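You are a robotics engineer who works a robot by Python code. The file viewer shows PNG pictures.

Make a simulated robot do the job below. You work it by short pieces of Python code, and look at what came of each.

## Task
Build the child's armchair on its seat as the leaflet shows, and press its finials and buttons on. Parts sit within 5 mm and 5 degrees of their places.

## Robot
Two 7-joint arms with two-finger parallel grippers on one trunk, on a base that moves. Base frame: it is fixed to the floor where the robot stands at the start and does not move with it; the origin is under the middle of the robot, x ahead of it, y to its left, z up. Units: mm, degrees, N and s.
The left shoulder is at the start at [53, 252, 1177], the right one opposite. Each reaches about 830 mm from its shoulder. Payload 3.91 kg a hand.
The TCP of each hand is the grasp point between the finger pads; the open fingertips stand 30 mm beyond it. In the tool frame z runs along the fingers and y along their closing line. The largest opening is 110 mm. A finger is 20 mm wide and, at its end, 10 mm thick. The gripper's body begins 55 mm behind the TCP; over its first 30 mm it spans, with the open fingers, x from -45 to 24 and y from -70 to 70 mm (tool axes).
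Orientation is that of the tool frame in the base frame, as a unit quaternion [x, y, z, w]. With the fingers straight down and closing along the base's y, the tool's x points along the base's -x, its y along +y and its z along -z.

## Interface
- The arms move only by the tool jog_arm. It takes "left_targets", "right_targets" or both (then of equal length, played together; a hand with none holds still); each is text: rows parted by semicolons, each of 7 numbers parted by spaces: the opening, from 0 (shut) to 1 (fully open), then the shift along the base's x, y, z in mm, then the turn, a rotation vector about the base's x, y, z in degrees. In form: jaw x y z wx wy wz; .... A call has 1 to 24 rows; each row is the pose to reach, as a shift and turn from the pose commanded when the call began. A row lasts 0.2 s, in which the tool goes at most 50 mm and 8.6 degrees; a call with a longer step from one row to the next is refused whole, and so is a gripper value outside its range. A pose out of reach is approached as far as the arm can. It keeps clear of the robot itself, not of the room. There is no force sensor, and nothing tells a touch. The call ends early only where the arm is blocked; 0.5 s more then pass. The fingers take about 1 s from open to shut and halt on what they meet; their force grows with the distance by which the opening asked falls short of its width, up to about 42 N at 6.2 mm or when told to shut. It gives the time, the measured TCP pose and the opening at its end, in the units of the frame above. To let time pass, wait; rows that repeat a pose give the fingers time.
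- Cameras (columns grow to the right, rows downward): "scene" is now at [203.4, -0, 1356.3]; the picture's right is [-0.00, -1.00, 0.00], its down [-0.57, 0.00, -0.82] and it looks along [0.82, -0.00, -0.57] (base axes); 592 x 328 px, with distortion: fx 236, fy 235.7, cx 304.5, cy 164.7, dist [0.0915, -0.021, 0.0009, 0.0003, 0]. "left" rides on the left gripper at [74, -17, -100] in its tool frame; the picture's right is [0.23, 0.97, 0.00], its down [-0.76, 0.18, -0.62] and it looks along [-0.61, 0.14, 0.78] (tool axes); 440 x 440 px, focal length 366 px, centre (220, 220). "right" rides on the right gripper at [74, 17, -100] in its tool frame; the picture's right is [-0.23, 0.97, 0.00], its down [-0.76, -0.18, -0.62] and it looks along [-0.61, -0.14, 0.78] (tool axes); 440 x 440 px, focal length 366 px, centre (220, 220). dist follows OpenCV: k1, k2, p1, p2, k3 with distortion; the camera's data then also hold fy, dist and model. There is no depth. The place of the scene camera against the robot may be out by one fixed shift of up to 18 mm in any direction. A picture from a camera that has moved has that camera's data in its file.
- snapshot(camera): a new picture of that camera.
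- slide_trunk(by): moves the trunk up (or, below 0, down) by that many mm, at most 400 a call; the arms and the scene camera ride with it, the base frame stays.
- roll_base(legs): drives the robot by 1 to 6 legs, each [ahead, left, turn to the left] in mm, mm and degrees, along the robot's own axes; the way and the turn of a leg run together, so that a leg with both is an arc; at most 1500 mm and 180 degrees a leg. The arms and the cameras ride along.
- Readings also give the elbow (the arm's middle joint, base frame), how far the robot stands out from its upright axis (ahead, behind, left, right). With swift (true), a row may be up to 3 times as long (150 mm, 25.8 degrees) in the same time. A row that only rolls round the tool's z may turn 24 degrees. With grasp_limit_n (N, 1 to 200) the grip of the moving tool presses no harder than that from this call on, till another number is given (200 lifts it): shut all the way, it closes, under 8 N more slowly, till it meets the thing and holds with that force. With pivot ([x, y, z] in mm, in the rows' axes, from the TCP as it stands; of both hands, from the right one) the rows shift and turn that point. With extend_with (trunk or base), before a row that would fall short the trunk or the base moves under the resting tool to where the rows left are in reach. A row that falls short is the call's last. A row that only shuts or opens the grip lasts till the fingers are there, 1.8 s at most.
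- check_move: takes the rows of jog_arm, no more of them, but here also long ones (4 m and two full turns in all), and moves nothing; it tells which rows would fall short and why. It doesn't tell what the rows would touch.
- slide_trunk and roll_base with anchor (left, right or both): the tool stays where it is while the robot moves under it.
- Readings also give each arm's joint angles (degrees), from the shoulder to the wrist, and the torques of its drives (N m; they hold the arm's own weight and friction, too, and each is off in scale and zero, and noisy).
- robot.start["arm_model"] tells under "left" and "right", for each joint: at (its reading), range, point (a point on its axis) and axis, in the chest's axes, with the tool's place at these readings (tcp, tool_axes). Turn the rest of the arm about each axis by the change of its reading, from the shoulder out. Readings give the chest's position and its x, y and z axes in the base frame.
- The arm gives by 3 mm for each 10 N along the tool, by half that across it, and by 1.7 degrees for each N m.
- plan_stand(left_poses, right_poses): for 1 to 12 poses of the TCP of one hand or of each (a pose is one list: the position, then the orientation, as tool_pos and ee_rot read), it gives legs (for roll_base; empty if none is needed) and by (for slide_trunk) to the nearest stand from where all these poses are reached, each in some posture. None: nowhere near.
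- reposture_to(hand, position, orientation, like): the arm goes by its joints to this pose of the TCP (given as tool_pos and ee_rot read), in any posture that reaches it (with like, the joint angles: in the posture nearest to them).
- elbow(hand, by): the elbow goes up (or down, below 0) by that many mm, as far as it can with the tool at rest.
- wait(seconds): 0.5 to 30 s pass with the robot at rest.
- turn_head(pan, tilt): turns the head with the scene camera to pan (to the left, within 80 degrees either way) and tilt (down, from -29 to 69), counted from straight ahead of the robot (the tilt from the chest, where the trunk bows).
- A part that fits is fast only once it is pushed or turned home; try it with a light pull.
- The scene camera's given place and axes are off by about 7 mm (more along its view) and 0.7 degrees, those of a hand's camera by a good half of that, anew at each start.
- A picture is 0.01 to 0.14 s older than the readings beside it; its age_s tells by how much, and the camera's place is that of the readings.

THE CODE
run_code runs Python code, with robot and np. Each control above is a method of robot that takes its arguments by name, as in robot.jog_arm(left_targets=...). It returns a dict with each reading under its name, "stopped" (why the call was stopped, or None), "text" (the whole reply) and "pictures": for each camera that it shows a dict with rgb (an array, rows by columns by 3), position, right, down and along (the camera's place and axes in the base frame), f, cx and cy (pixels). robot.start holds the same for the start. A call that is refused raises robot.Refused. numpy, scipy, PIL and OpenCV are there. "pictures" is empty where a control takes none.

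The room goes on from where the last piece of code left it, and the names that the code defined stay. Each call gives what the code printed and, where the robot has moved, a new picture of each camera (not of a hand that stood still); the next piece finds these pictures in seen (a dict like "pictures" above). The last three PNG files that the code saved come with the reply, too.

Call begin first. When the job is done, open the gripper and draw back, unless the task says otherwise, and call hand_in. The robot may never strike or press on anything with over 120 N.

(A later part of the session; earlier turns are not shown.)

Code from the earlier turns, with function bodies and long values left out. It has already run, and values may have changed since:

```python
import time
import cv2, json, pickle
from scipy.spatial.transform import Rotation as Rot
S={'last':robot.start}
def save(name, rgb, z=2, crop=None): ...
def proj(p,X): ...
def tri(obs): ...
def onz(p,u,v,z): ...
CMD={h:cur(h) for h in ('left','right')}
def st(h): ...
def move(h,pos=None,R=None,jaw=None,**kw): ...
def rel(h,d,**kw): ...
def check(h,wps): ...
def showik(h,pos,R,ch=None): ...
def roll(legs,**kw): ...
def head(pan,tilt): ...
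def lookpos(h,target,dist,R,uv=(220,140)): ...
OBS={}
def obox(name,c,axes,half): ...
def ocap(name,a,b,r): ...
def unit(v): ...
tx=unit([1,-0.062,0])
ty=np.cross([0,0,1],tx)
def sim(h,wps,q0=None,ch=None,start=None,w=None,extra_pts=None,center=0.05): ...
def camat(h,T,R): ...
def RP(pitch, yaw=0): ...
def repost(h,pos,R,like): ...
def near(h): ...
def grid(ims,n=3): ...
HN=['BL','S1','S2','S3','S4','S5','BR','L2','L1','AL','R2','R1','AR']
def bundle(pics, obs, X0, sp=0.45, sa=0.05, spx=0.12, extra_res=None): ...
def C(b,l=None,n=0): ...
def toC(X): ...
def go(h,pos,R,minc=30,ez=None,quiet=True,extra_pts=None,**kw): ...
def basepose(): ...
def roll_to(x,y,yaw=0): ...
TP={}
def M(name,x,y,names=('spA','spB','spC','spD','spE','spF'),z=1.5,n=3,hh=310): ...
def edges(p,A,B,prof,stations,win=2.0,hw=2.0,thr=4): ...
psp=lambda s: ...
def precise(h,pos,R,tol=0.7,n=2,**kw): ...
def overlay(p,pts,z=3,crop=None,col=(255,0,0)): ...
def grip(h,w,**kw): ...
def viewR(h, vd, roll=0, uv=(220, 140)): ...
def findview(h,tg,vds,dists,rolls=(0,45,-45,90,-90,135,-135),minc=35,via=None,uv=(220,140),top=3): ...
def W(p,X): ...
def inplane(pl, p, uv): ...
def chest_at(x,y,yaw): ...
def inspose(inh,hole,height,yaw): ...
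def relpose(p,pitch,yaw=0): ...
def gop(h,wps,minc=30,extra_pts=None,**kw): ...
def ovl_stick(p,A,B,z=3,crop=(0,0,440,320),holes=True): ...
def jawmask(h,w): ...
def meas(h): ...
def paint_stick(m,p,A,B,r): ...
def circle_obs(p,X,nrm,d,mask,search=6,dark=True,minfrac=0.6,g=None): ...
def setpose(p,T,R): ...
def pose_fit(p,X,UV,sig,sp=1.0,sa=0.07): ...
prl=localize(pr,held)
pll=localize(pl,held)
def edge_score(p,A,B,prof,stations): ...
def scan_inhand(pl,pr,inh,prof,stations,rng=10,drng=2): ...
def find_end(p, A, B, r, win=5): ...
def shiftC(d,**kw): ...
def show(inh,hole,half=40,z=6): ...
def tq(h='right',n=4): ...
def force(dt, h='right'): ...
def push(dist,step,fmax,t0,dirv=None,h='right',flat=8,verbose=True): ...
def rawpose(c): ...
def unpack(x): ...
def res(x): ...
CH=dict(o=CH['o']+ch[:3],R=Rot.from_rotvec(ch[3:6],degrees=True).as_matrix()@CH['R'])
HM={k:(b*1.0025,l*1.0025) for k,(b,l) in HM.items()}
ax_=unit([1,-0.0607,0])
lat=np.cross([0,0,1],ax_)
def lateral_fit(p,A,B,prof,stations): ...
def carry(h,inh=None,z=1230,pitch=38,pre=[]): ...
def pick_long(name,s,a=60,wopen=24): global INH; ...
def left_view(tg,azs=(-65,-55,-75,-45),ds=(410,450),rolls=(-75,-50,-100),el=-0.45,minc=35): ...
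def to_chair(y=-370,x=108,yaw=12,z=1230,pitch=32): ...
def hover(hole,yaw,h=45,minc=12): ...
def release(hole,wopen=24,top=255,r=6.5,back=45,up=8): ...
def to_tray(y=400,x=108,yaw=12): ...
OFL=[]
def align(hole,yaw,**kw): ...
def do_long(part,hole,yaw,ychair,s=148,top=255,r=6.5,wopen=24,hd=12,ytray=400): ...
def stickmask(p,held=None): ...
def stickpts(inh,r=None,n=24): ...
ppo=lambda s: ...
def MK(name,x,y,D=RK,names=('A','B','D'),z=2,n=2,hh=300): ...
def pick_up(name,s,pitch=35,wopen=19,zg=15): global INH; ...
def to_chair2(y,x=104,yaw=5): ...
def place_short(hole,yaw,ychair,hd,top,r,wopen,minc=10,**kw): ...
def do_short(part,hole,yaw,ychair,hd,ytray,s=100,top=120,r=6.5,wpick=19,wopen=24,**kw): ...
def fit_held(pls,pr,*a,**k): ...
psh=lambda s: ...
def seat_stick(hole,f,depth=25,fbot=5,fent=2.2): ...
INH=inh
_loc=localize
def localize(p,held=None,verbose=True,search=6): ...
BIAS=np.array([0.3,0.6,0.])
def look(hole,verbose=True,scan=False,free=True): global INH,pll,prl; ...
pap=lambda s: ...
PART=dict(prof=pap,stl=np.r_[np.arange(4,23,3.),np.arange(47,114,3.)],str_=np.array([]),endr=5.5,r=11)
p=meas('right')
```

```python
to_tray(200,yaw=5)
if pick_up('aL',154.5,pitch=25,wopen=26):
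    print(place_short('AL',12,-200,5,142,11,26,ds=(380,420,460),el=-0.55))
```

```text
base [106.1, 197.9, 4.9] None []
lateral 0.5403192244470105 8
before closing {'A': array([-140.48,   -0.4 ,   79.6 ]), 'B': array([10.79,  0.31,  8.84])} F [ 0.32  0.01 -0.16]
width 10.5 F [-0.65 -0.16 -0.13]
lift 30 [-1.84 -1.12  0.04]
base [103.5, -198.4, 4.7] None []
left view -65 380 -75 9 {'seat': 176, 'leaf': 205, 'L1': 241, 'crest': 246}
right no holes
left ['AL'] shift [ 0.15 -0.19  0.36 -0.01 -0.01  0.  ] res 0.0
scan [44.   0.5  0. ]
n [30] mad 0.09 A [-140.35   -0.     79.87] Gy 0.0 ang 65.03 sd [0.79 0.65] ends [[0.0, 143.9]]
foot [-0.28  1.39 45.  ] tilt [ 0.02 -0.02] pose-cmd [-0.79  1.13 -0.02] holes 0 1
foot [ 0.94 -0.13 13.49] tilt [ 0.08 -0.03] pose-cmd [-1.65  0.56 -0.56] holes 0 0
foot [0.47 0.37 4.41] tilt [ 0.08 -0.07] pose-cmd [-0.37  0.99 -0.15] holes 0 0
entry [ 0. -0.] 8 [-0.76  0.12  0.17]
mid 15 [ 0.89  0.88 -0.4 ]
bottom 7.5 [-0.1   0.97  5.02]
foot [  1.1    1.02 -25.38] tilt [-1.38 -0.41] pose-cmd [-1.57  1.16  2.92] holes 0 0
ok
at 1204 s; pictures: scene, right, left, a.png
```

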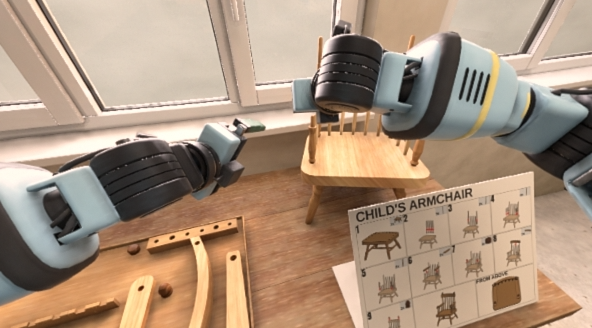

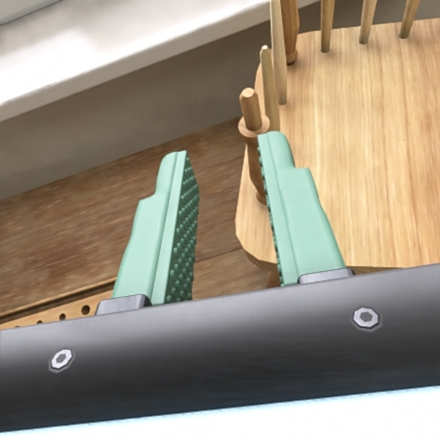

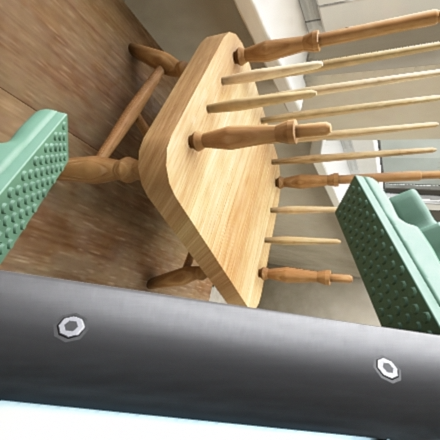

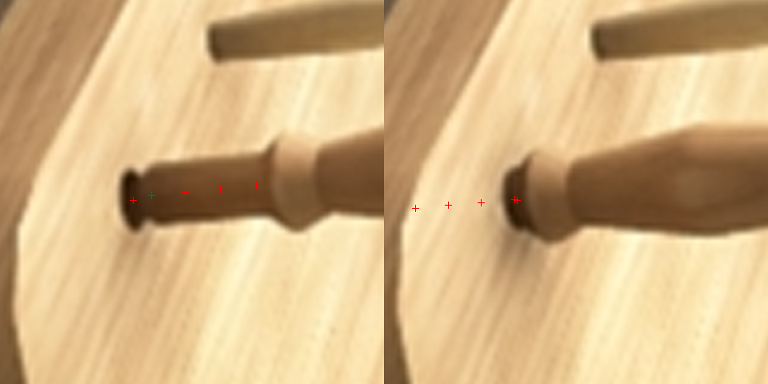

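```python
grip('right',110)
SVW=[meas('left')]
for tg,vd,d,ro in [(C(-70,130,150),[0.2,-1,-0.35],400,-75),(C(-40,60,170),[0.6,-0.8,-0.45],480,-75)]:
    R=viewR('left',vd,ro); T=lookpos('left',tg,d,R)
    if len(SVW)==1: go('right',[640,-560,1230],RP(30,0))
    if gop('left',[(T,R)],minc=35): SVW.append(meas('left'))
gop('left',[(CMD['left'][0]+[-50,110,60],CMD['left'][1]),relpose([450,290,1170],45)])
for tg,vd,d,ro in [(C(-60,120,150),[1,0.35,-0.6],380,0),(C(-20,0,190),[1,-0.25,-0.55],430,0),(C(-80,-120,140),[0.8,0.55,-0.7],380,0)]:
    R=viewR('right',vd,ro); T=lookpos('right',tg,d,R)
    if gop('right',[(T,R)],minc=30): SVW.append(meas('right'))
save('a',grid([p['rgb'][:320] for p in SVW],3),1.4)
```

```text
at 1222 s; pictures: scene, right, left, a.png
```

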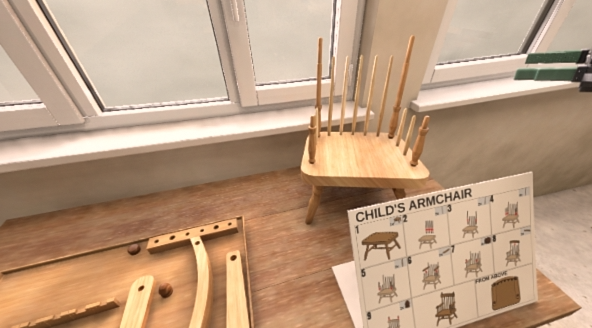

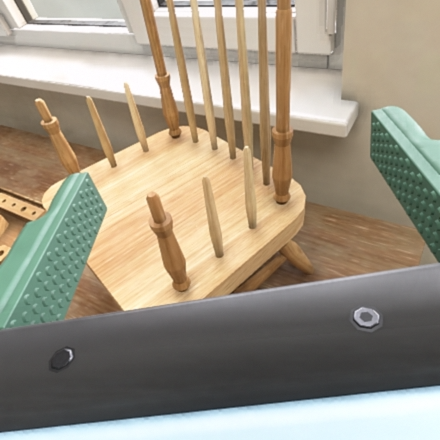

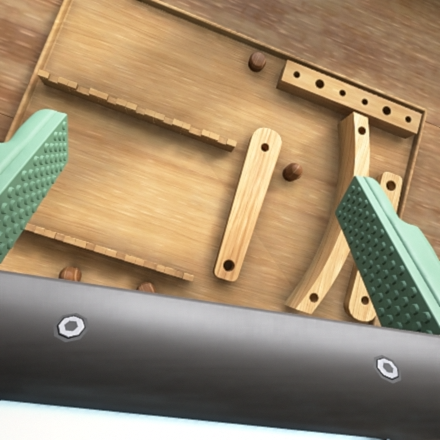

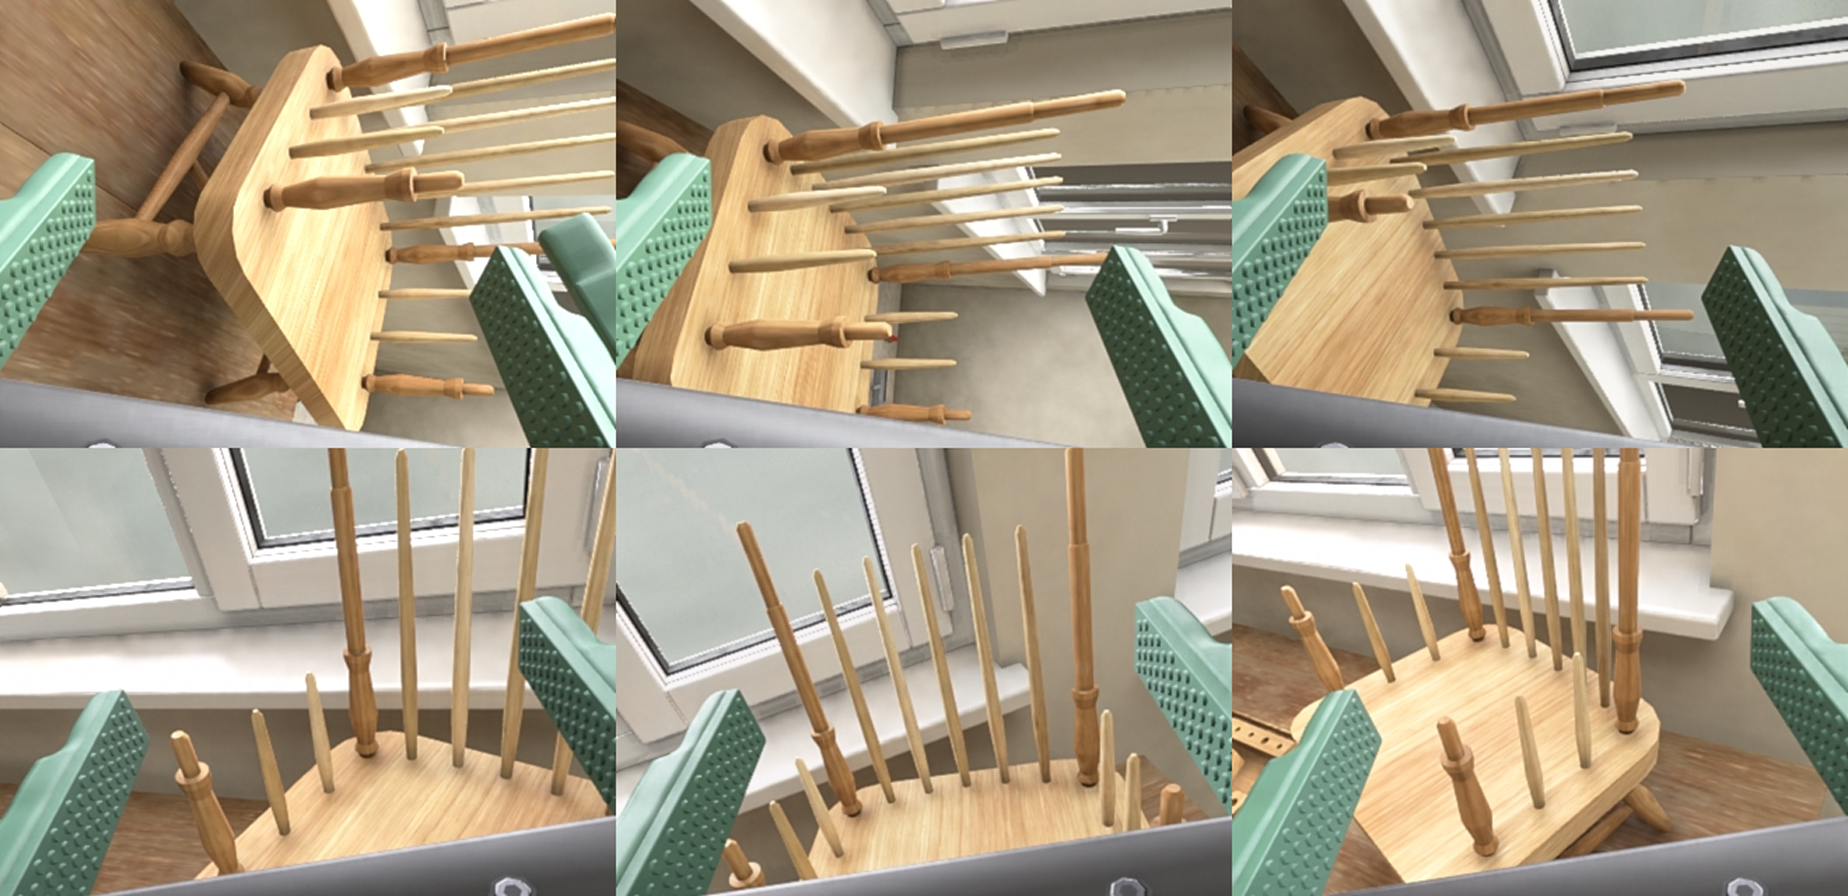

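```python
KIND={k:('post' if k[0]=='B' else 'sp' if k[0]=='S' else 'ap' if k[0]=='A' else 'sh') for k in HN}
PROF={'post':(ppo,331,np.r_[np.arange(50,118,8.),np.arange(146,260,8.),np.arange(272,324,6.)]),'sp':(psp,280,np.arange(36,270,8.)),'ap':(pap,167,np.r_[np.arange(47,114,6.),np.arange(143,160,4.)]),'sh':(psh,147,np.arange(34,139,5.))}
LEAN={k:np.array([0.015,0.0]) for k in HN}
def axis(k,lean=None):
    le=LEAN[k] if lean is None else lean; L=PROF[KIND[k]][1]; d=CH['R']@unit([le[0],le[1],1]); P=C(k,-12.5)
    return P-d*12.5,P+d*(L-12.5)
def top(k): return axis(k)[1]
def occl_mask(p,k,keys):
    m=p['mask'].copy(); A,B=axis(k); dk=np.linalg.norm(np.cross(A-p['position'],unit(B-A)))
    for j in keys:
        if j==k: continue
        a,b=axis(j)
        if np.linalg.norm(np.cross(a-p['position'],unit(b-a)))<dk:
            prof,L,_=PROF[KIND[j]]
            for s0 in np.arange(25,L,L/8.): paint_stick1(m,p,a+(b-a)*s0/L,a+(b-a)*min(1,s0/L+1/8),float(np.max(prof(np.linspace(s0,min(L,s0+L/8),5)))))
    return m
def paint_stick1(m,p,A,B,r):
    P=np.array([A,B]);dep=(P-p['position'])@p['along']; uv=proj(p,P)
    if dep.min()<15 or np.abs(uv).max()>5000: return
    cv2.line(m,tuple(np.round(uv[0]).astype(int)),tuple(np.round(uv[1]).astype(int)),0,int(2*r*365.6/dep.min()+1))
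def fit_sticks(pics,keys=HN,coarse=True,wins=(2,1.3),nmin={},nmax={},verbose=True,sp=0.8,allkeys=HN):
    pics=[dict(p) for p in pics]; sh=np.zeros((len(pics),3))
    def sts(k):
        s=PROF[KIND[k]][2]; return s[(s-25>=nmin.get(k,0))&(s-25<=nmax.get(k,999))]
    if coarse:
        for k in keys:
            prof,L,_=PROF[KIND[k]]; ps=[dict(p,mask=occl_mask(p,k,allkeys)) for p in pics]; st_=1.6/L; best=None
            for a in np.arange(-0.035,0.05,st_):
                for b in np.arange(-0.035,0.036,st_):
                    if a*a+b*b>0.05**2: continue
                    sc=sum(edge_score(p,*axis(k,(a,b)),prof,sts(k)) for p in ps)
                    if best is None or sc>best[0]: best=(sc,a,b)
            LEAN[k]=np.array(best[1:])
    nk=len(keys);npx=len(pics)
    for win in wins:
        rows=[];y=[];cnt=np.zeros((nk,npx),int)
        for i,k in enumerate(keys):
            prof,L,_=PROF[KIND[k]]; A,B=axis(k)
            for j,p in enumerate(pics):
                if ((A+B)/2-p['position'])@p['along']<60: continue
                e,m=edges(dict(p,mask=occl_mask(p,k,allkeys)),A,B,prof,sts(k),win); mc=m@CH['R']
                for s,c,r in e:
                    if abs(r-prof(s))>0.7: continue
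                    row=np.zeros(2*nk+3*npx); row[2*i:2*i+2]=mc[:2]*(s-12.5)/100; row[2*nk+3*j:2*nk+3*j+3]=-m; rows.append(row);y.append(c);cnt[i,j]+=1
        Am=np.array(rows);y=np.array(y);w=np.ones(len(y)); pr_=np.r_[[1/3.**2]*(2*nk),[1/sp**2]*(3*npx)]; x0=np.r_[np.zeros(2*nk),-sh.ravel()]
        for it in range(6):
            Aw=Am*(w/0.3)[:,None];H=Aw.T@Aw+np.diag(pr_);x=np.linalg.solve(H,Aw.T@(y*w/0.3)+pr_*x0);rs=y-Am@x;w=1/np.sqrt(1+(rs/0.2)**2)
        for i,k in enumerate(keys): LEAN[k]=LEAN[k]+x[2*i:2*i+2]/100
        for j in range(npx): d=x[2*nk+3*j:2*nk+3*j+3]; sh[j]+=d; pics[j]=setpose(pics[j],pics[j]['Tm']+d,pics[j]['R'])
    sd=np.sqrt(np.diag(np.linalg.inv(H)))
    if verbose:
        for i,k in enumerate(keys): L=PROF[KIND[k]][1]; print(k,'top off',LEAN[k]*(L-12.5),'deg',np.degrees(LEAN[k]),'sd',sd[2*i:2*i+2]*(L-12.5)/100,cnt[i])
        print('cam shifts',sh.round(1).tolist(),'mad',np.median(np.abs(rs)).round(2))
    return pics
t=time.time(); SVL=fit_sticks(SVW); print(time.time()-t)
save('a',grid([overlay(p,[top(k) for k in HN]+[C(k,113) for k in ('BL','BR','AL','AR')]+[C(k,240) for k in ('BL','BR')],2,(0,0,440,320)) for p in (SVL[1],SVL[2],SVL[4],SVL[5])],2),1)
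```

```text
BL top off [3.94 0.48] deg [0.71 0.09] sd [0.14 0.11] [15 30  9 22 27 17]
S1 top off [ 2.69 -0.02] deg [ 0.58 -0.01] sd [0.13 0.09] [12 11 20 26 25 23]
S2 top off [3.19 0.02] deg [0.68 0.  ] sd [0.14 0.1 ] [ 9 17 15 21 20 24]
S3 top off [4.8  0.34] deg [1.03 0.07] sd [0.15 0.12] [15 15 15  9 15 21]
S4 top off [3.2  0.38] deg [0.69 0.08] sd [0.13 0.1 ] [14 24 18  5 15 18]
S5 top off [3.62 0.25] deg [0.78 0.05] sd [0.14 0.14] [23 19 22  0 15 17]
BR top off [4.51 0.01] deg [0.81 0.  ] sd [0.16 0.17] [13 20 22  0 16 22]
L2 top off [1.44 0.3 ] deg [0.61 0.13] sd [0.13 0.11] [16 16 21 21 19 20]
L1 top off [2.51 0.01] deg [1.07 0.  ] sd [0.11 0.12] [10 16  5 21 12 18]
AL top off [0.36 0.39] deg [0.13 0.14] sd [0.12 0.17] [14 16  2 11  2  7]
R2 top off [ 1.49 -0.  ] deg [ 0.63 -0.  ] sd [0.14 0.16] [ 9  8 15  0 17 19]
R1 top off [1.01 0.36] deg [0.43 0.15] sd [0.12 0.16] [16 12 10  0  4 21]
AR top off [-0.05  0.26] deg [-0.02  0.1 ] sd [0.14 0.2 ] [15  0  0  0  2 15]
cam shifts [[0.2, 0.4, -0.0], [0.9, -0.2, -0.2], [-1.5, -0.9, 0.1], [0.6, 1.3, 0.0], [1.1, 0.3, -0.1], [-1.2, -0.0, 0.1]] mad 0.13
17.82806968688965
at 1222 s; pictures: a.png
```

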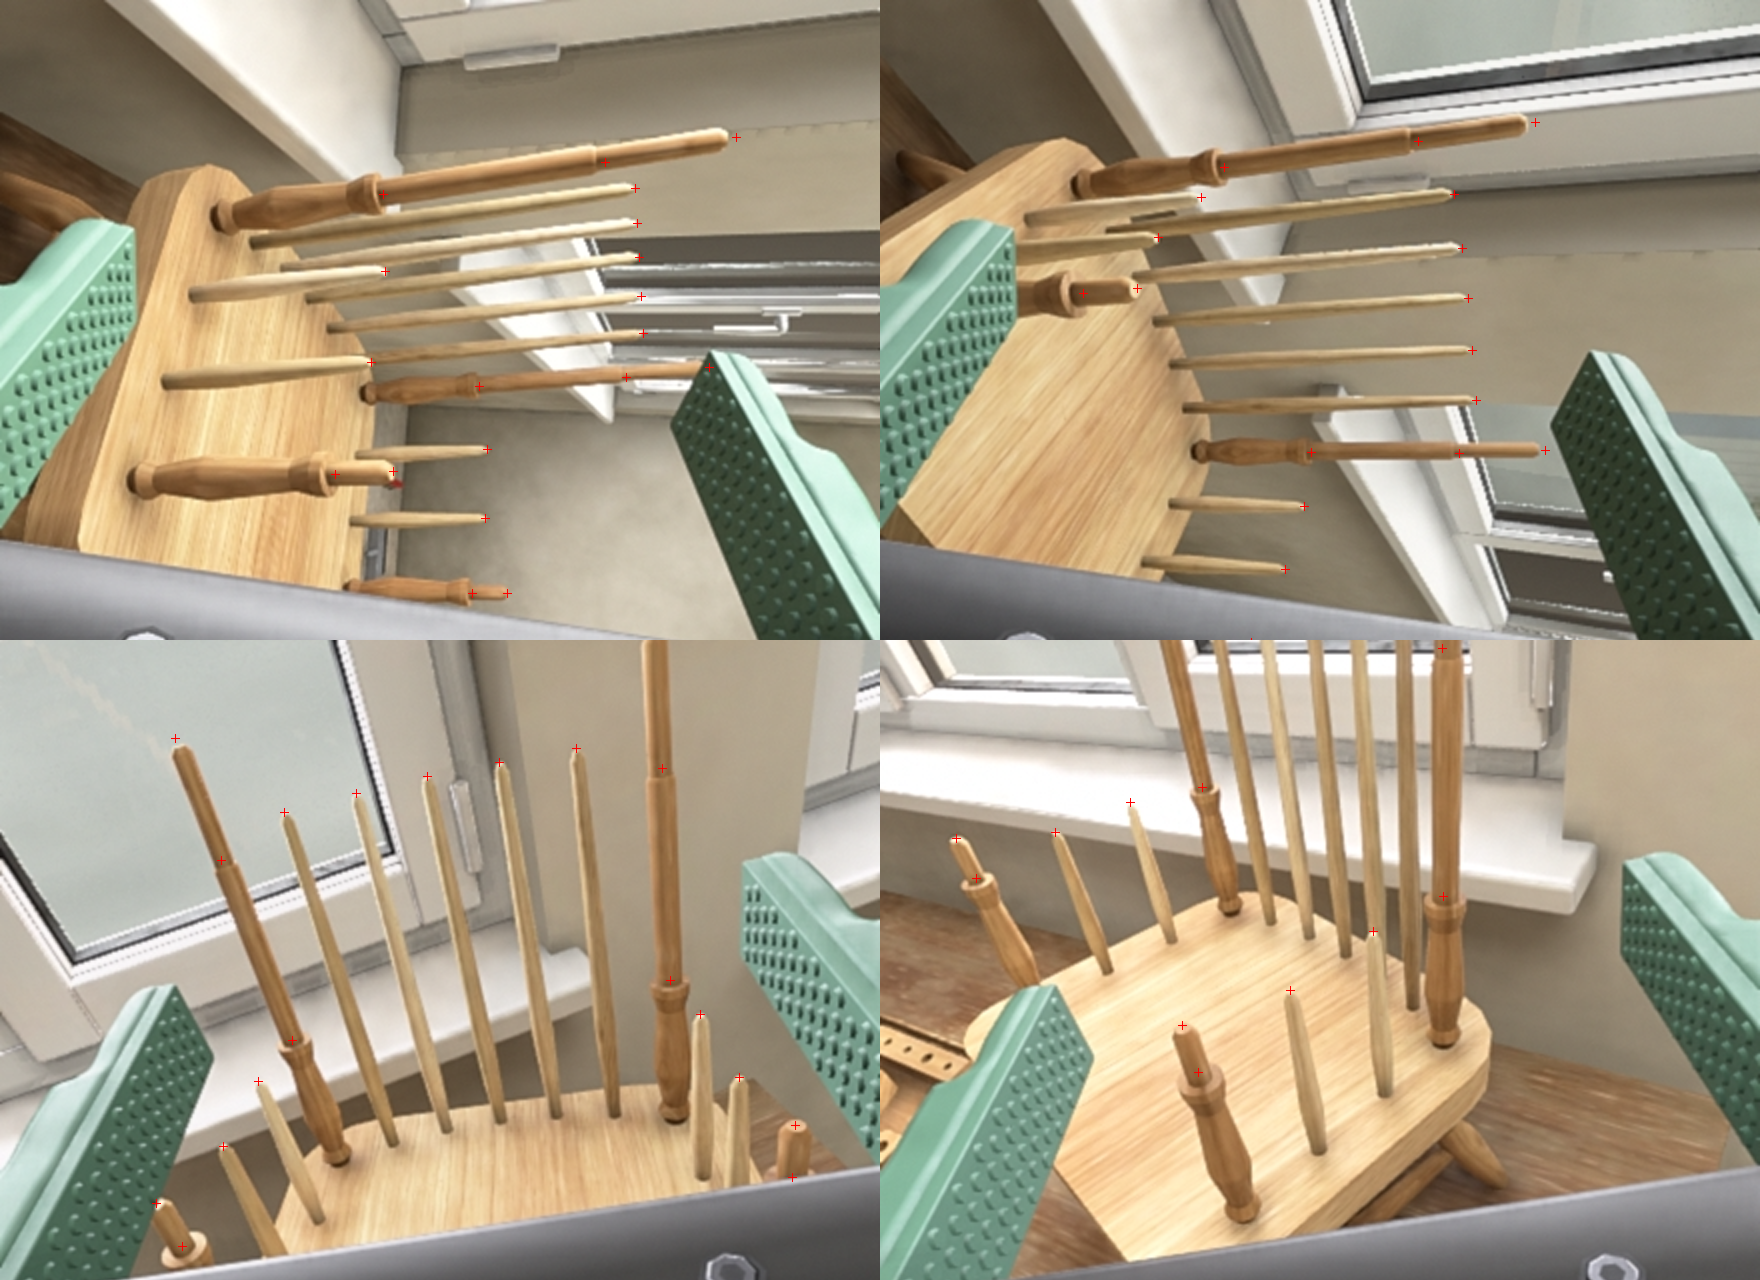

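```python
PROF['post']=(ppo,327,np.r_[np.arange(50,116,8.),np.arange(146,256,8.),np.arange(270,320,6.)]); PROF['sp']=(psp,278,np.arange(36,268,8.))
ppo=lambda s: np.interp(s,[0,26,34,42,73,119,131,135.5,135.6,262,262.1,323,327],[7.55,7.55,11.5,8.5,12.4,8.6,11.5,11.5,7.6,7.6,6.1,6.1,3.8]); PROF['post']=(ppo,)+PROF['post'][1:]
def set_stick_obs():
    for k in HN:
        A,B=axis(k); ocap(k,A+unit(B-A)*25,B-unit(B-A)*5,{'post':8,'sp':6.5,'ap':6.5,'sh':6.5}[KIND[k]])
        if KIND[k] in('post','ap'): ocap(k+'v',A+unit(B-A)*30,A+unit(B-A)*126,12)
set_stick_obs()
to_tray(170,x=100,yaw=3)
AP={}
for nm,tg,vd,d in [('B1',(690,-165,783),[0.15,0,-1],220),('B2',(530,-155,783),[0.1,0,-1],220),('A1',(690,35,783),[0.15,0,-1],220),('A2',(520,40,783),[0.1,0,-1],220),('all',(610,-60,783),[0.1,0,-1],400),('side',(610,-60,783),[0.15,0.9,-1],380)]:
    R=viewR('right',vd,0); T=lookpos('right',tg,d,R,uv=(225,130))
    if gop('right',[(T,R)],minc=18): AP[nm]=meas('right')
save('a',grid([p['rgb'][:310] for p in AP.values()],3),1.4); print(list(AP))
```

```text
REFUSED {'err': 14.0, 'margin': 0, 'q': array([ 13., 139.,  27., 132.,  78., -44., -96.]), 'near': {'AR': 119, 'ARv': 144, 'leaf': 162, 'R1': 171}}
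REFUSED {'err': 261.7, 'margin': 0, 'q': array([-66., 147.,  67., 100.,  50., -81., -70.]), 'near': {'leaf': -11, 'crest': 25, 'AR': 32, 'seat': 34}}
REFUSED {'err': 265.7, 'margin': 0, 'q': array([-66., 147.,  67., 123.,  52., -97., -47.]), 'near': {'leaf': -12, 'crest': 26, 'AR': 73, 'ARv': 78}}
REFUSED {'err': 527.2, 'margin': 0, 'q': array([-66., 147.,  73.,  94.,  55., -95., -56.]), 'near': {'leaf': 15, 'AR': 42, 'crest': 49, 'ARv': 58}}
REFUSED {'err': 518.4, 'margin': 0, 'q': array([ -66.,  147.,   73.,  114.,   64., -107.,  -28.]), 'near': {'leaf': 2, 'crest': 49, 'AR': 73, 'tray': 83}}
REFUSED {'err': 333.8, 'margin': 0, 'q': array([ -58.,  147.,   84.,  110.,   74., -101.,  -59.]), 'near': {'AR': 83, 'leaf': 84, 'ARv': 104, 'R1': 144}}
REFUSED {'err': 0.0, 'margin': 21, 'q': array([ 66.,  55., -67., 118., -93.,  23., -31.]), 'near': {'leaf': -41, 'AR': 47, 'ARv': 64, 'seat': 76}}
Traceback (most recent call last):
  File "code93", line 14, in <module>
    save('a',grid([p['rgb'][:310] for p in AP.values()],3),1.4); print(list(AP))
             ~~~~^^^^^^^^^^^^^^^^^^^^^^^^^^^^^^^^^^^^^^^^^
  File "code38", line 15, in grid
    return np.vstack([np.hstack(ims[i:i+n]) for i in range(0,len(ims),n)])
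           ~~~~~~~~~^^^^^^^^^^^^^^^^^^^^^^^^^^^^^^^^^^^^^^^^^^^^^^^^^^^^^^
ValueError: need at least one array to concatenate
at 1222 s; pictures: none, as the robot has not moved
```

```python
st('right'); print(S['last']['right_elbow'],basepose(),near('right'))
T,R=relpose([470,-250,1230],38); print(T)
print(check('right',[(T,R)]))
showik('right',T,R)
print(sim('right',[([600,-700,1200],RP(30,10))])); print(sim('right',[([620,-640,1200],RP(30,5)),(T+[50,0,0],R)]))
```

```text
right pos [ 621.7 -837.1 1217.6] cmd [ 622.24 -837.05 1217.61] angerr [-0.36 -0.18  0.18] w 109.6 q [41.2, 107.8, -36.2, 68.6, 13.7, 54.0, -93.0]
[195.5, -763.0, 1278.2] [ 103.5  -198.5     4.96] {'AR': 156, 'leaf': 158, 'ARv': 175}
[ 593.34 -406.96 1230.  ]
every row is in reach
[  -6.  124.   52.  132.   74.  -65. -102.] m 12 elbow [ 305. -695. 1365.]
[  -6.  124.   52.  132. -106.   65.   78.] m 12 elbow [ 305. -695. 1365.]
[ 128.   61.  -76.  132.   67.  -89. -111.] m 12 elbow [ 371. -705. 1252.]
[ 129.   61.  -76.  132. -113.   89.   69.] m 12 elbow [ 370. -705. 1253.]
{'err': 0.0, 'margin': 12, 'q': array([ 37., 135., -37., 113.,  15.,  12., -73.]), 'near': {'AR': 124, 'ARv': 143, 'leaf': 160, 'R1': 173}}
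{'err': 12.8, 'margin': 0, 'q': array([   2.,  138.,   32.,  123.,   77.,  -45., -101.]), 'near': {'AR': 100, 'ARv': 123, 'R1': 156, 'leaf': 160}}
at 1222 s; pictures: scene
```

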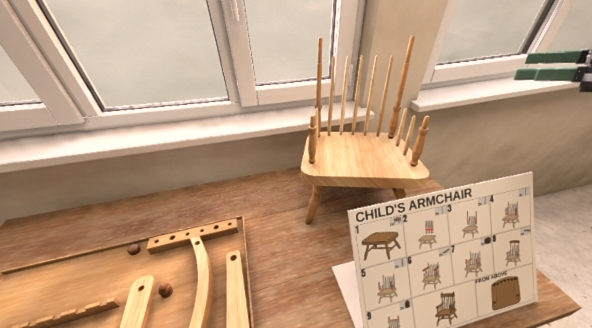

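```python
roll([[-150,0,0]]); roll_to(-50,170,3)
T,R=relpose([470,-250,1230],38)
repost('right',T,R,[128,61,-76,132,67,-89,-111])
roll_to(100,170,3)
AP={}
for nm,tg,vd,d in [('B1',(690,-165,783),[0.15,0,-1],220),('B2',(530,-155,783),[0.1,0,-1],220),('A1',(690,35,783),[0.15,0,-1],220),('A2',(520,40,783),[0.1,0,-1],220),('all',(610,-60,783),[0.1,0,-1],400),('side',(610,-60,783),[0.4,-0.6,-1],380)]:
    R=viewR('right',vd,0); T=lookpos('right',tg,d,R,uv=(225,130))
    if gop('right',[(T,R)],minc=15): AP[nm]=meas('right')
save('a',grid([p['rgb'][:310] for p in AP.values()],3),1.4); print(list(AP))
```

```text
base [-42.1, -212.0, 5.3] None []
base [-50.0, 173.1, 3.2] None []
None []
right pos [ 434.3  -52.2 1230. ] cmd [ 434.3  -52.2 1230. ] angerr [0. 0. 0.] w 109.6 q [125.4, 60.1, -73.2, 131.7, 66.0, -90.0, -111.2]
base [96.0, 173.8, 3.2] None []
['B1', 'B2', 'A1', 'A2', 'all', 'side']
at 1247 s; pictures: scene, right, left, a.png
```

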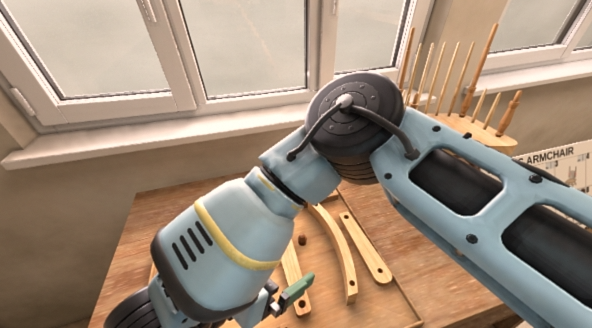

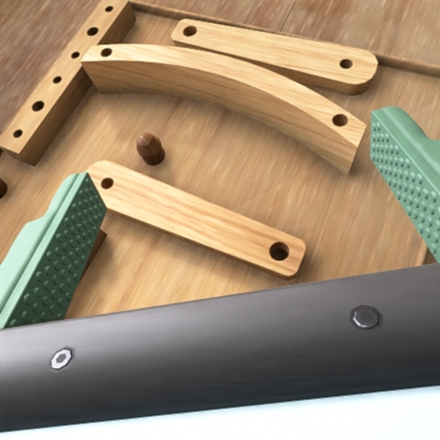

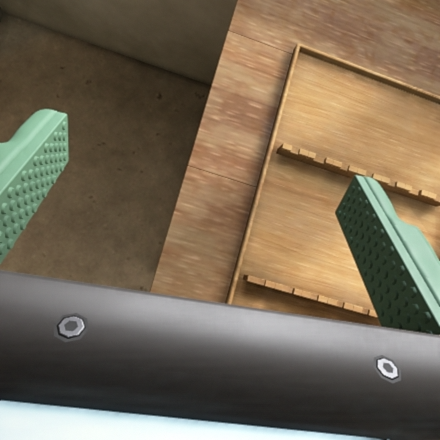

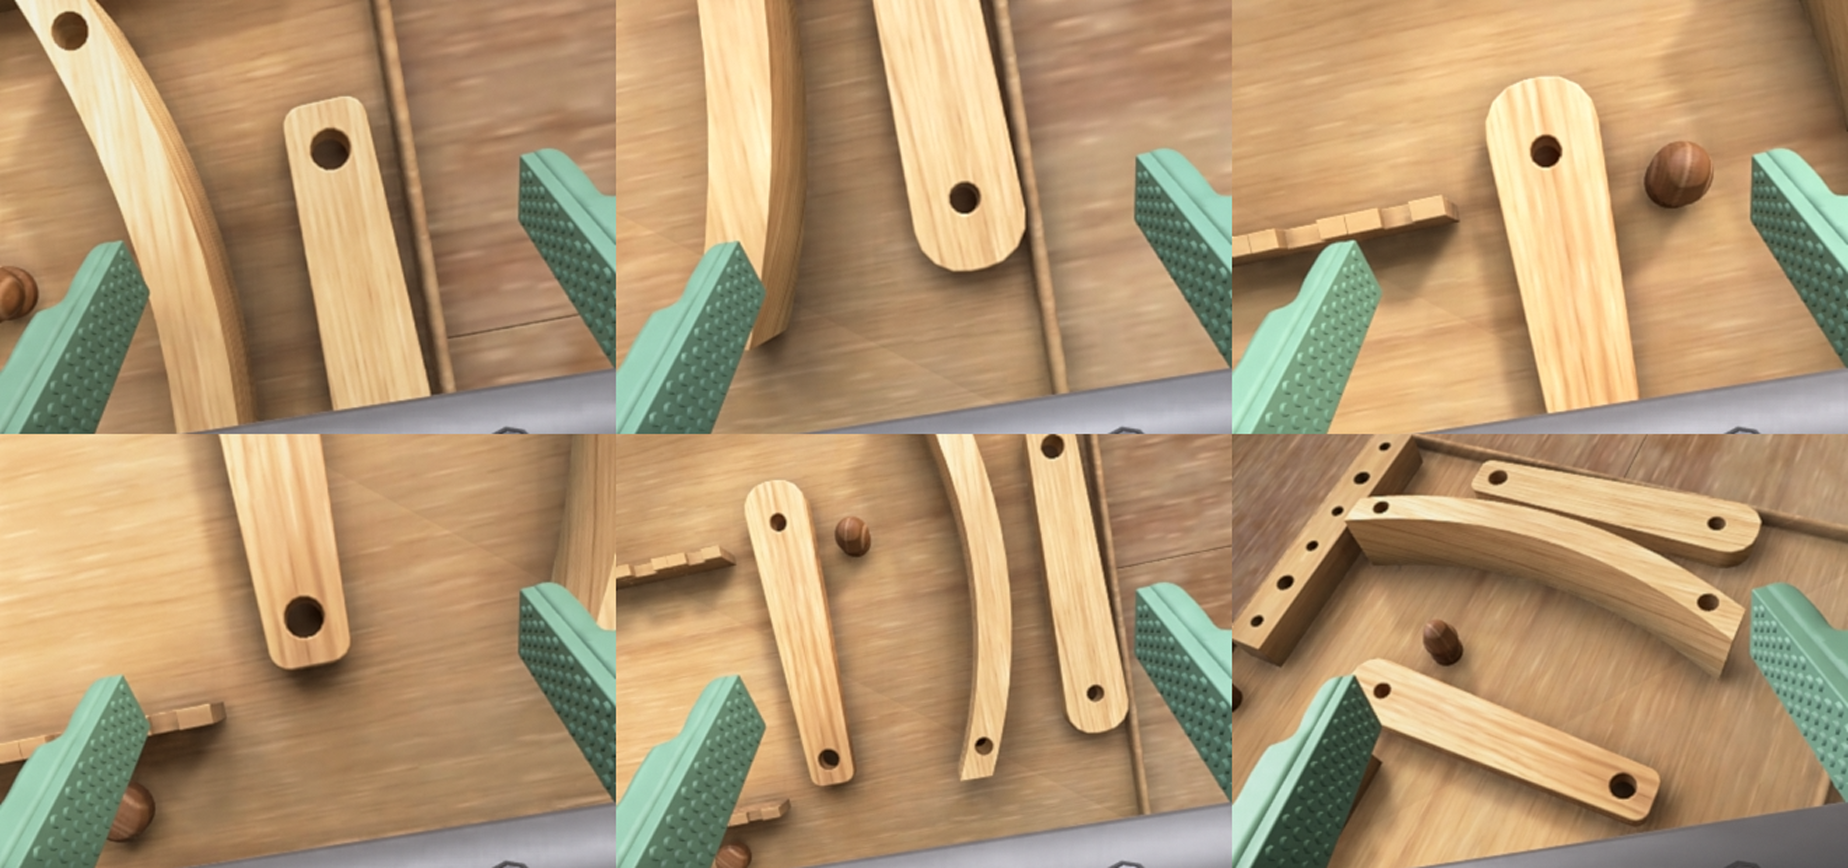

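```python
trayP=list(AP.values())+[TP[k] for k in ('midA','midB','midC','midD','midE')]
for p in trayP: p.setdefault('mask',jawmask('right',110))
g0={'Br':(onz(AP['B1'],330/1.4,149/1.4,783),16.8),'Bf':(onz(AP['B2'],348/1.4,198/1.4,783),12.4),'Af':(onz(AP['A1'],314/1.4,151/1.4,783),12.4),'Ar':(onz(AP['A2'],304/1.4,182/1.4,783),16.8),'C1':(np.array([755.7,-91.6,816]),13),'C2':(onz(AP['all'],368/1.4,311/1.4,816),13)}
Z=np.array([0,0,1.]); obs=[]; keys=list(g0)
for i,p in enumerate(trayP):
    for j,k in enumerate(keys):
        o=circle_obs(p,g0[k][0],Z,g0[k][1],p['mask'],search=5,minfrac=0.85)
        if o: obs.append((i,j,*o[0],o[2]*((g0[k][0]-p['position'])@p['along'])/365.6*2+g0[k][1]))
obs=np.array(obs); X,cams,ps,rr=bundle(trayP,obs[:,:4],[g0[k][0] for k in keys]); TH=dict(zip(keys,X))
for j,k in enumerate(keys): print(k,X[j],obs[obs[:,1]==j,4])
print(np.sqrt((rr**2).mean()),np.linalg.norm(X[0]-X[1]),np.linalg.norm(X[2]-X[3]),np.linalg.norm(X[4]-X[5]))
def ortho(p,z,x0,x1,y0,y1,res=3,grid_=10):
    xs=np.arange(x1,x0,-1/res); ys=np.arange(y1,y0,-1/res); Y,X_=np.meshgrid(ys,xs)
    uv=proj(p,np.stack([X_,Y,np.full_like(X_,z)],-1).reshape(-1,3)).reshape(X_.shape+(2,)).astype(np.float32)
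    im=cv2.remap(p['rgb'],uv[...,0],uv[...,1],cv2.INTER_CUBIC)
    for x in range(int(np.ceil(x0/50)*50),int(x1),50): cv2.line(im,(0,int((x1-x)*res)),(im.shape[1],int((x1-x)*res)),(0,0,255),1); cv2.putText(im,str(x),(2,int((x1-x)*res)-2),0,0.45,(0,0,255))
    for y in range(int(np.ceil(y0/20)*20),int(y1),20): cv2.line(im,(int((y1-y)*res),0),(int((y1-y)*res),im.shape[0]),(0,0,255),1); cv2.putText(im,str(y),(int((y1-y)*res)+1,12),0,0.4,(0,0,255))
    return im
save('a',np.hstack([ortho(cams[4],783,470,780,-220,90),ortho(cams[0],783,470,780,-220,-80),ortho(cams[1],783,470,780,-220,-80)]),1)
print('tray corner top',tri([MK('A',700,309),MK('B',1609,385),MK('D',686,815)]))
```

```text
Br [ 700.84 -171.95  783.95] [16.75 16.29 16.42]
Bf [ 520.38 -164.7   783.62] [12.92 12.68 12.55 12.61]
Af [701.44  34.88 784.15] [12.93 12.6  12.58 12.73 12.83]
Ar [521.19  46.4  784.  ] [16.8  16.45 16.52 16.44]
C1 [755.69 -91.8  816.19] [13.11 12.25 13.02]
C2 [506.43 -71.4  816.03] [12.76 12.73 12.72 13.06 13.03]
0.026837391053428212 180.60410713697507 180.6177693517708 250.09922896734793
tray corner top (array([ 842.23, -213.37,  776.56]), [0.8, 0.4, 0.6])
at 1247 s; pictures: a.png
```

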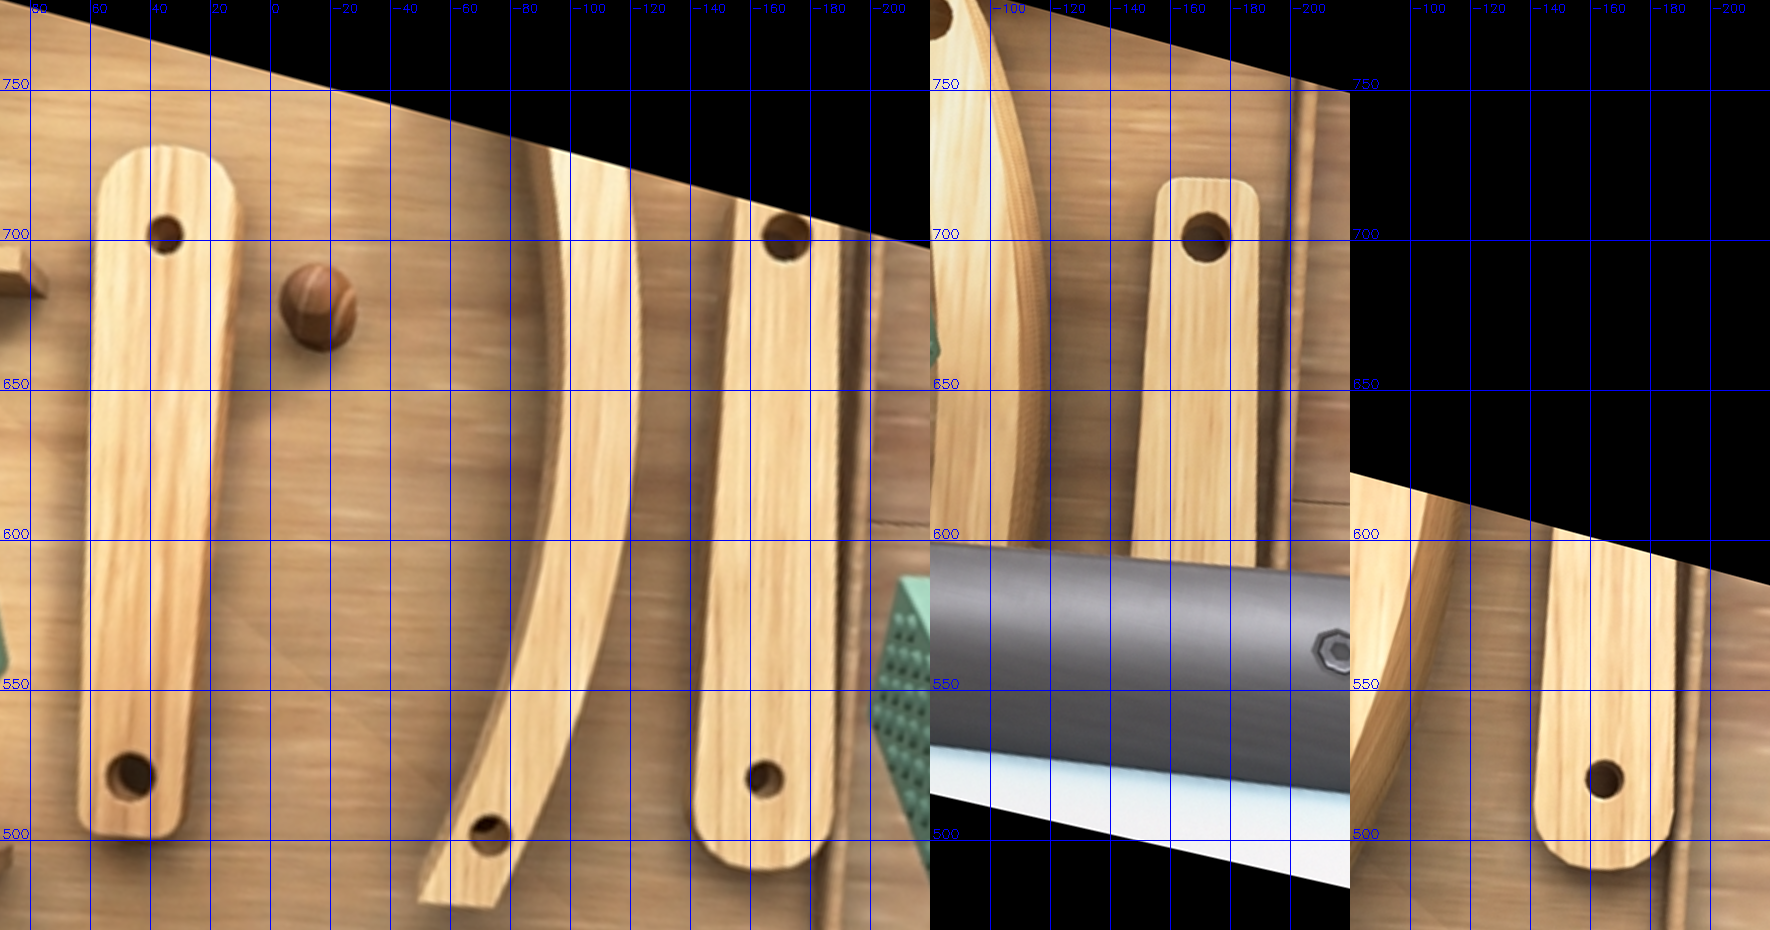

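```python
c0_=camat('right',np.zeros(3),Rot.identity())
for p_ in (40,45,50):
  for dg in (55,65):
    for zg in (15,20):
        R=RP(p_,0); G=np.array([0,0,-9.]); T=G-R.apply([0,0,zg])
        hole=R.inv().apply(np.array([[dg,0,0],[dg+8.5,0,0]])-T)
        corner=T+R.apply([-45,0,-55]); t=(-(180.6-dg)+6-corner[0])/-np.cos(np.radians(p_)); hh=corner[2]+max(t,0)*np.sin(np.radians(p_))
        print(p_,dg,zg,proj(c0_,hole).round().tolist(),'corner',corner[[0,2]].round(),'above arm post top',round(hh-13))
print('rail pts',tri([M('spA',573,82),M('spD',560,722),M('spF',1692,476)]),tri([M('spA',607,379),M('spB',1205,263)]))
```

```text
40 55 15 [[201.0, 40.0], [198.0, 20.0]] corner [-83.   2.] above arm post top 20
40 55 20 [[202.0, 37.0], [199.0, 18.0]] corner [-86.   5.] above arm post top 20
40 65 15 [[197.0, 17.0], [194.0, -2.0]] corner [-83.   2.] above arm post top 11
40 65 20 [[198.0, 15.0], [195.0, -4.0]] corner [-86.   5.] above arm post top 11
45 55 15 [[199.0, 34.0], [195.0, 12.0]] corner [-81.   9.] above arm post top 34
45 55 20 [[199.0, 30.0], [196.0, 10.0]] corner [-85.  12.] above arm post top 34
45 65 15 [[194.0, 8.0], [191.0, -12.0]] corner [-81.   9.] above arm post top 24
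45 65 20 [[195.0, 6.0], [192.0, -14.0]] corner [-85.  12.] above arm post top 24
50 55 15 [[196.0, 28.0], [192.0, 5.0]] corner [-79.  16.] above arm post top 51
50 55 20 [[197.0, 25.0], [193.0, 2.0]] corner [-83.  20.] above arm post top 51
50 65 15 [[191.0, 1.0], [187.0, -23.0]] corner [-79.  16.] above arm post top 39
50 65 20 [[192.0, -2.0], [188.0, -24.0]] corner [-83.  20.] above arm post top 39
rail pts (array([692.34,  76.59, 791.96]), [1.3, 0.6, 1.6]) (array([496.52,  92.34, 799.05]), [0.0, 0.0])
at 1247 s; pictures: none, as the robot has not moved
```

```python
KN={'fin1':onz(*M('spB',885,400),782),'but1':onz(*M('spB',1085,360),778),'fin2':onz(AP['A1'],447/1.4,174/1.4,782),'but2':onz(*MK('B',1138,290),775)}
print(KN)
for k,v in KN.items(): ocap(k,[v[0],v[1],770],[v[0],v[1],790 if k[0]=='f' else 776],13)
del OBS['crest']
c1,c2=TH['C1'],TH['C2']; ca=unit(c1-c2); cl_=np.cross(Z,ca); cm=(c1+c2)/2
for i,t in enumerate((-112,-56,0,56,112)):
    sag=23.2*(1-(t/125)**2); d=unit(ca+cl_*2*23.2*t/125**2)
    obox('crest%d'%i,np.r_[(cm+ca*t-cl_*sag)[:2],791],[d,np.cross(Z,d),Z],[35,12.5,25])
del OBS['tray']; obox('tray',[620,110,756],[tx,ty,Z],[230,310,10]); obox('table',np.array([322,-898,0])+tx*345+ty*700+[0,0,380],[tx,ty,Z],[345,700,380])
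r_,f_=TH['Br'],TH['Bf']; a_=unit((r_-f_)*[1,1,0]); yawB=np.degrees(np.arctan2(a_[1],a_[0]))
G=r_-a_*100; R=RP(90,yawB); T=np.r_[G[:2],809.5]
ok=gop('right',[([560,-60,1000],RP(60,-20)),(T+[0,0,120],R,50/110),(T+[0,0,25],R)],minc=5); print(ok)
if ok:
    p=precise('right',T+[0,0,25],R); print(p['Tm']-T)
    save('a',overlay(p,[G,r_,f_,G+np.cross(Z,a_)*20.5,G-np.cross(Z,a_)*20.5],2,(0,0,440,320)),1)
```

```text
{'fin1': array([458.72, 246.15, 782.  ]), 'but1': array([460.83, 147.21, 778.  ]), 'fin2': array([678.89, -15.91, 782.  ]), 'but2': array([831.31,  76.95, 775.  ])}
REFUSED {'err': 0.0, 'margin': 6, 'q': array([  94.,   58.,  -96.,   93.,   79.,  -71., -137.]), 'near': {'crest1': -10, 'crest2': -10, 'crest3': 36, 'tray': 40}}
False
at 1247 s; pictures: none, as the robot has not moved
```

```python
grip('right',50)
ok=gop('right',[([560,-60,1000],RP(60,-20)),(T+[0,0,120],R),(T+[0,0,25],R)],minc=5); print(ok)
if ok:
    p=precise('right',T+[0,0,25],R); print(p['Tm']-T)
    save('a',overlay(p,[G,r_,f_,G+np.cross(Z,a_)*20.5,G-np.cross(Z,a_)*20.5],2,(0,0,440,320)),1)
```

```text
True
[ 0.3  -0.42 24.85]
at 1253 s; pictures: scene, right, a.png
```

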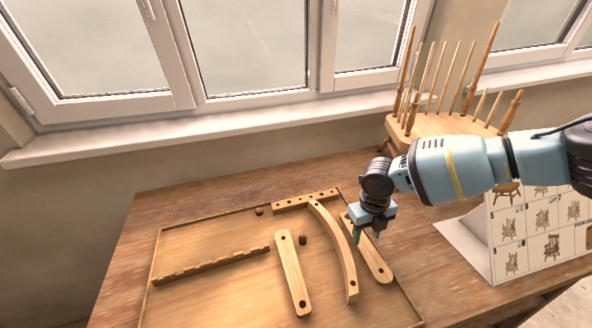

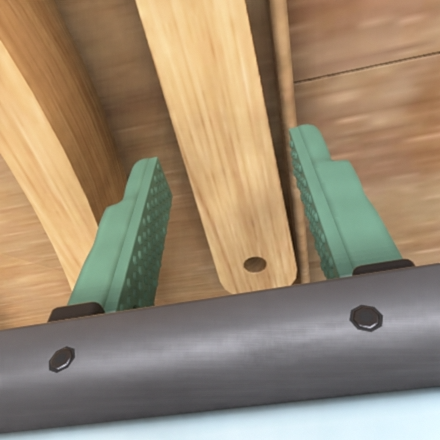

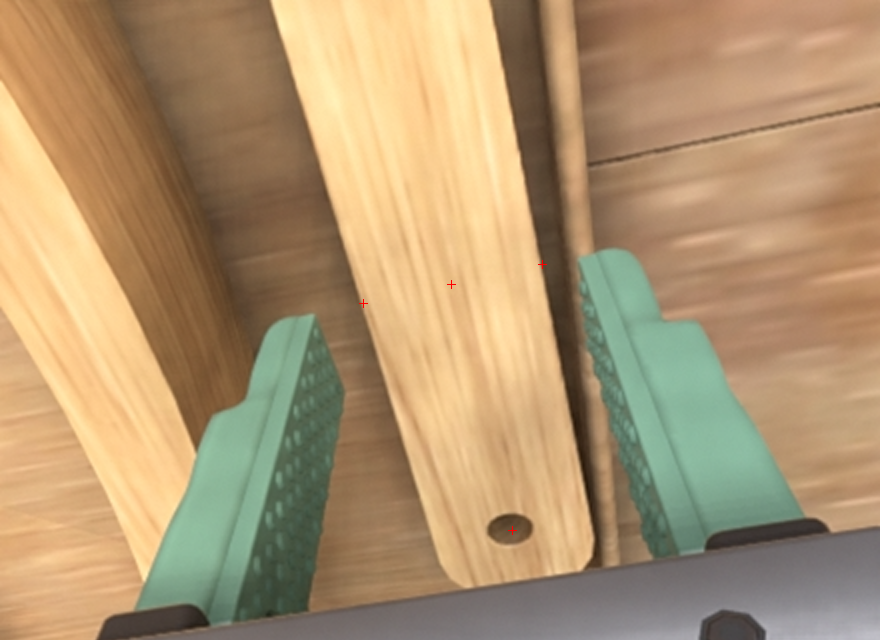

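```python
rel('right',[0,0,-19],step=8,quiet=True); t0=tq(n=3)
d,F=push(10,1,1.3,t0,dirv=[0,0,-1]); p=meas('right'); print('tip z',p['Tm'][2]-30)
if F[2]>1.3: rel('right',[0,0,1.6],quiet=True)
print('width',grip('right',0)); pg=meas('right'); print(pg['Tm']-T)
t0=tq(n=3); rel('right',[0,0,8],step=3,quiet=True); print(force(tq(n=4)-t0))
p=meas('right'); INA={k:pg['R'].inv().apply(v-pg['Tm']) for k,v in (('r',r_),('f',f_))}
save('a',overlay(p,[W(p,INA['f'])],2,(0,0,440,320)),1)
```

```text
(1, [-0.3, -0.4, 0.2], 0.2)
(2, [-0.2, -0.3, 0.0], -0.1)
(3, [-0.2, -0.2, 0.3], -0.8)
(4, [-0.1, -0.2, -0.0], -1.3)
(5, [-0.2, -0.2, 0.5], -1.2)
(6, [-0.1, -0.3, 0.2], -1.1)
(7, [-0.2, -0.2, 0.3], -0.5)
(8, [-0.4, -0.4, 1.4], 0.0)
tip z 777.911256153174
width 40.5
[ 0.5  -0.57  0.06]
[ 0.03  0.09 -0.82]
at 1272 s; pictures: scene, right, a.png
```

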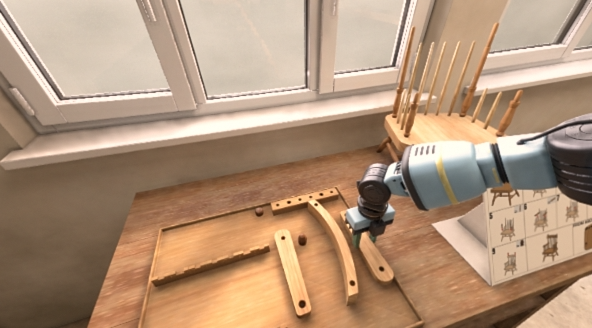

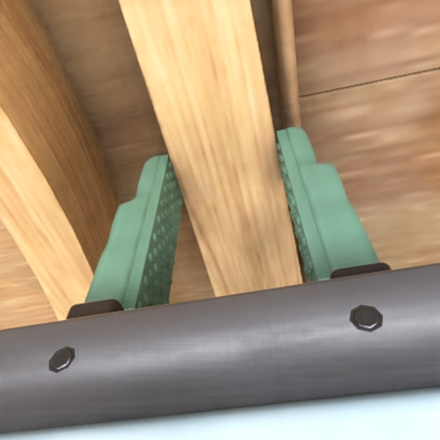

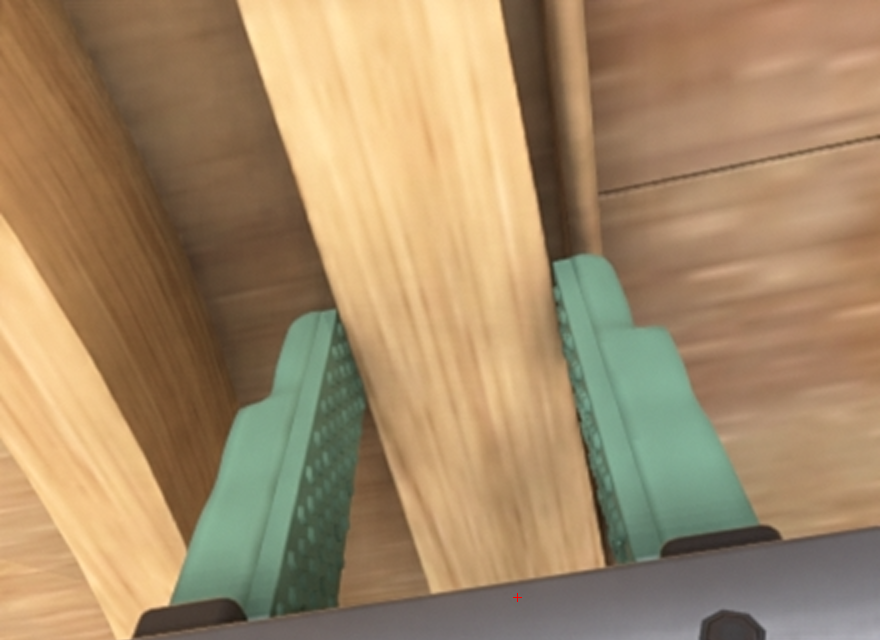

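```python
def armpts(ina):
    r,f=ina['r'],ina['f']; a=unit(r-f); n=ina.get('n')
    P=[]
    for t in np.linspace(-12,200,12):
        for s in (-10,10): P.append([*(r-a*t-n*9+np.cross(n,a)*s),11])
    return np.array(P)
INA['n']=pg['R'].inv().apply(Z)
rel('right',[0,0,70],step=12,quiet=True)
Rr=RP(90,-3.47); footc=np.array([488.3,232,0])-lat*40
rear=footc+ax_*207.5; rear[2]=796+18+12
Tt=rear-Rr.apply(INA['r']); print(Tt)
w=[(np.r_[Tt[:2],CMD['right'][0][2]],Rr)]
ok=gop('right',w,extra_pts=armpts(INA),minc=10,step=20); print(ok)
p=precise('right',Tt+[0,0,10],Rr,n=1) if ok and move('right',Tt+[0,0,10],Rr,step=12,quiet=True) else None
save('a',head(-5,55)['rgb'],2.5,crop=(170,120,450,328))
```

```text
[593.62 184.75 851.5 ]
True
at 1281 s; pictures: scene, right, a.png
```

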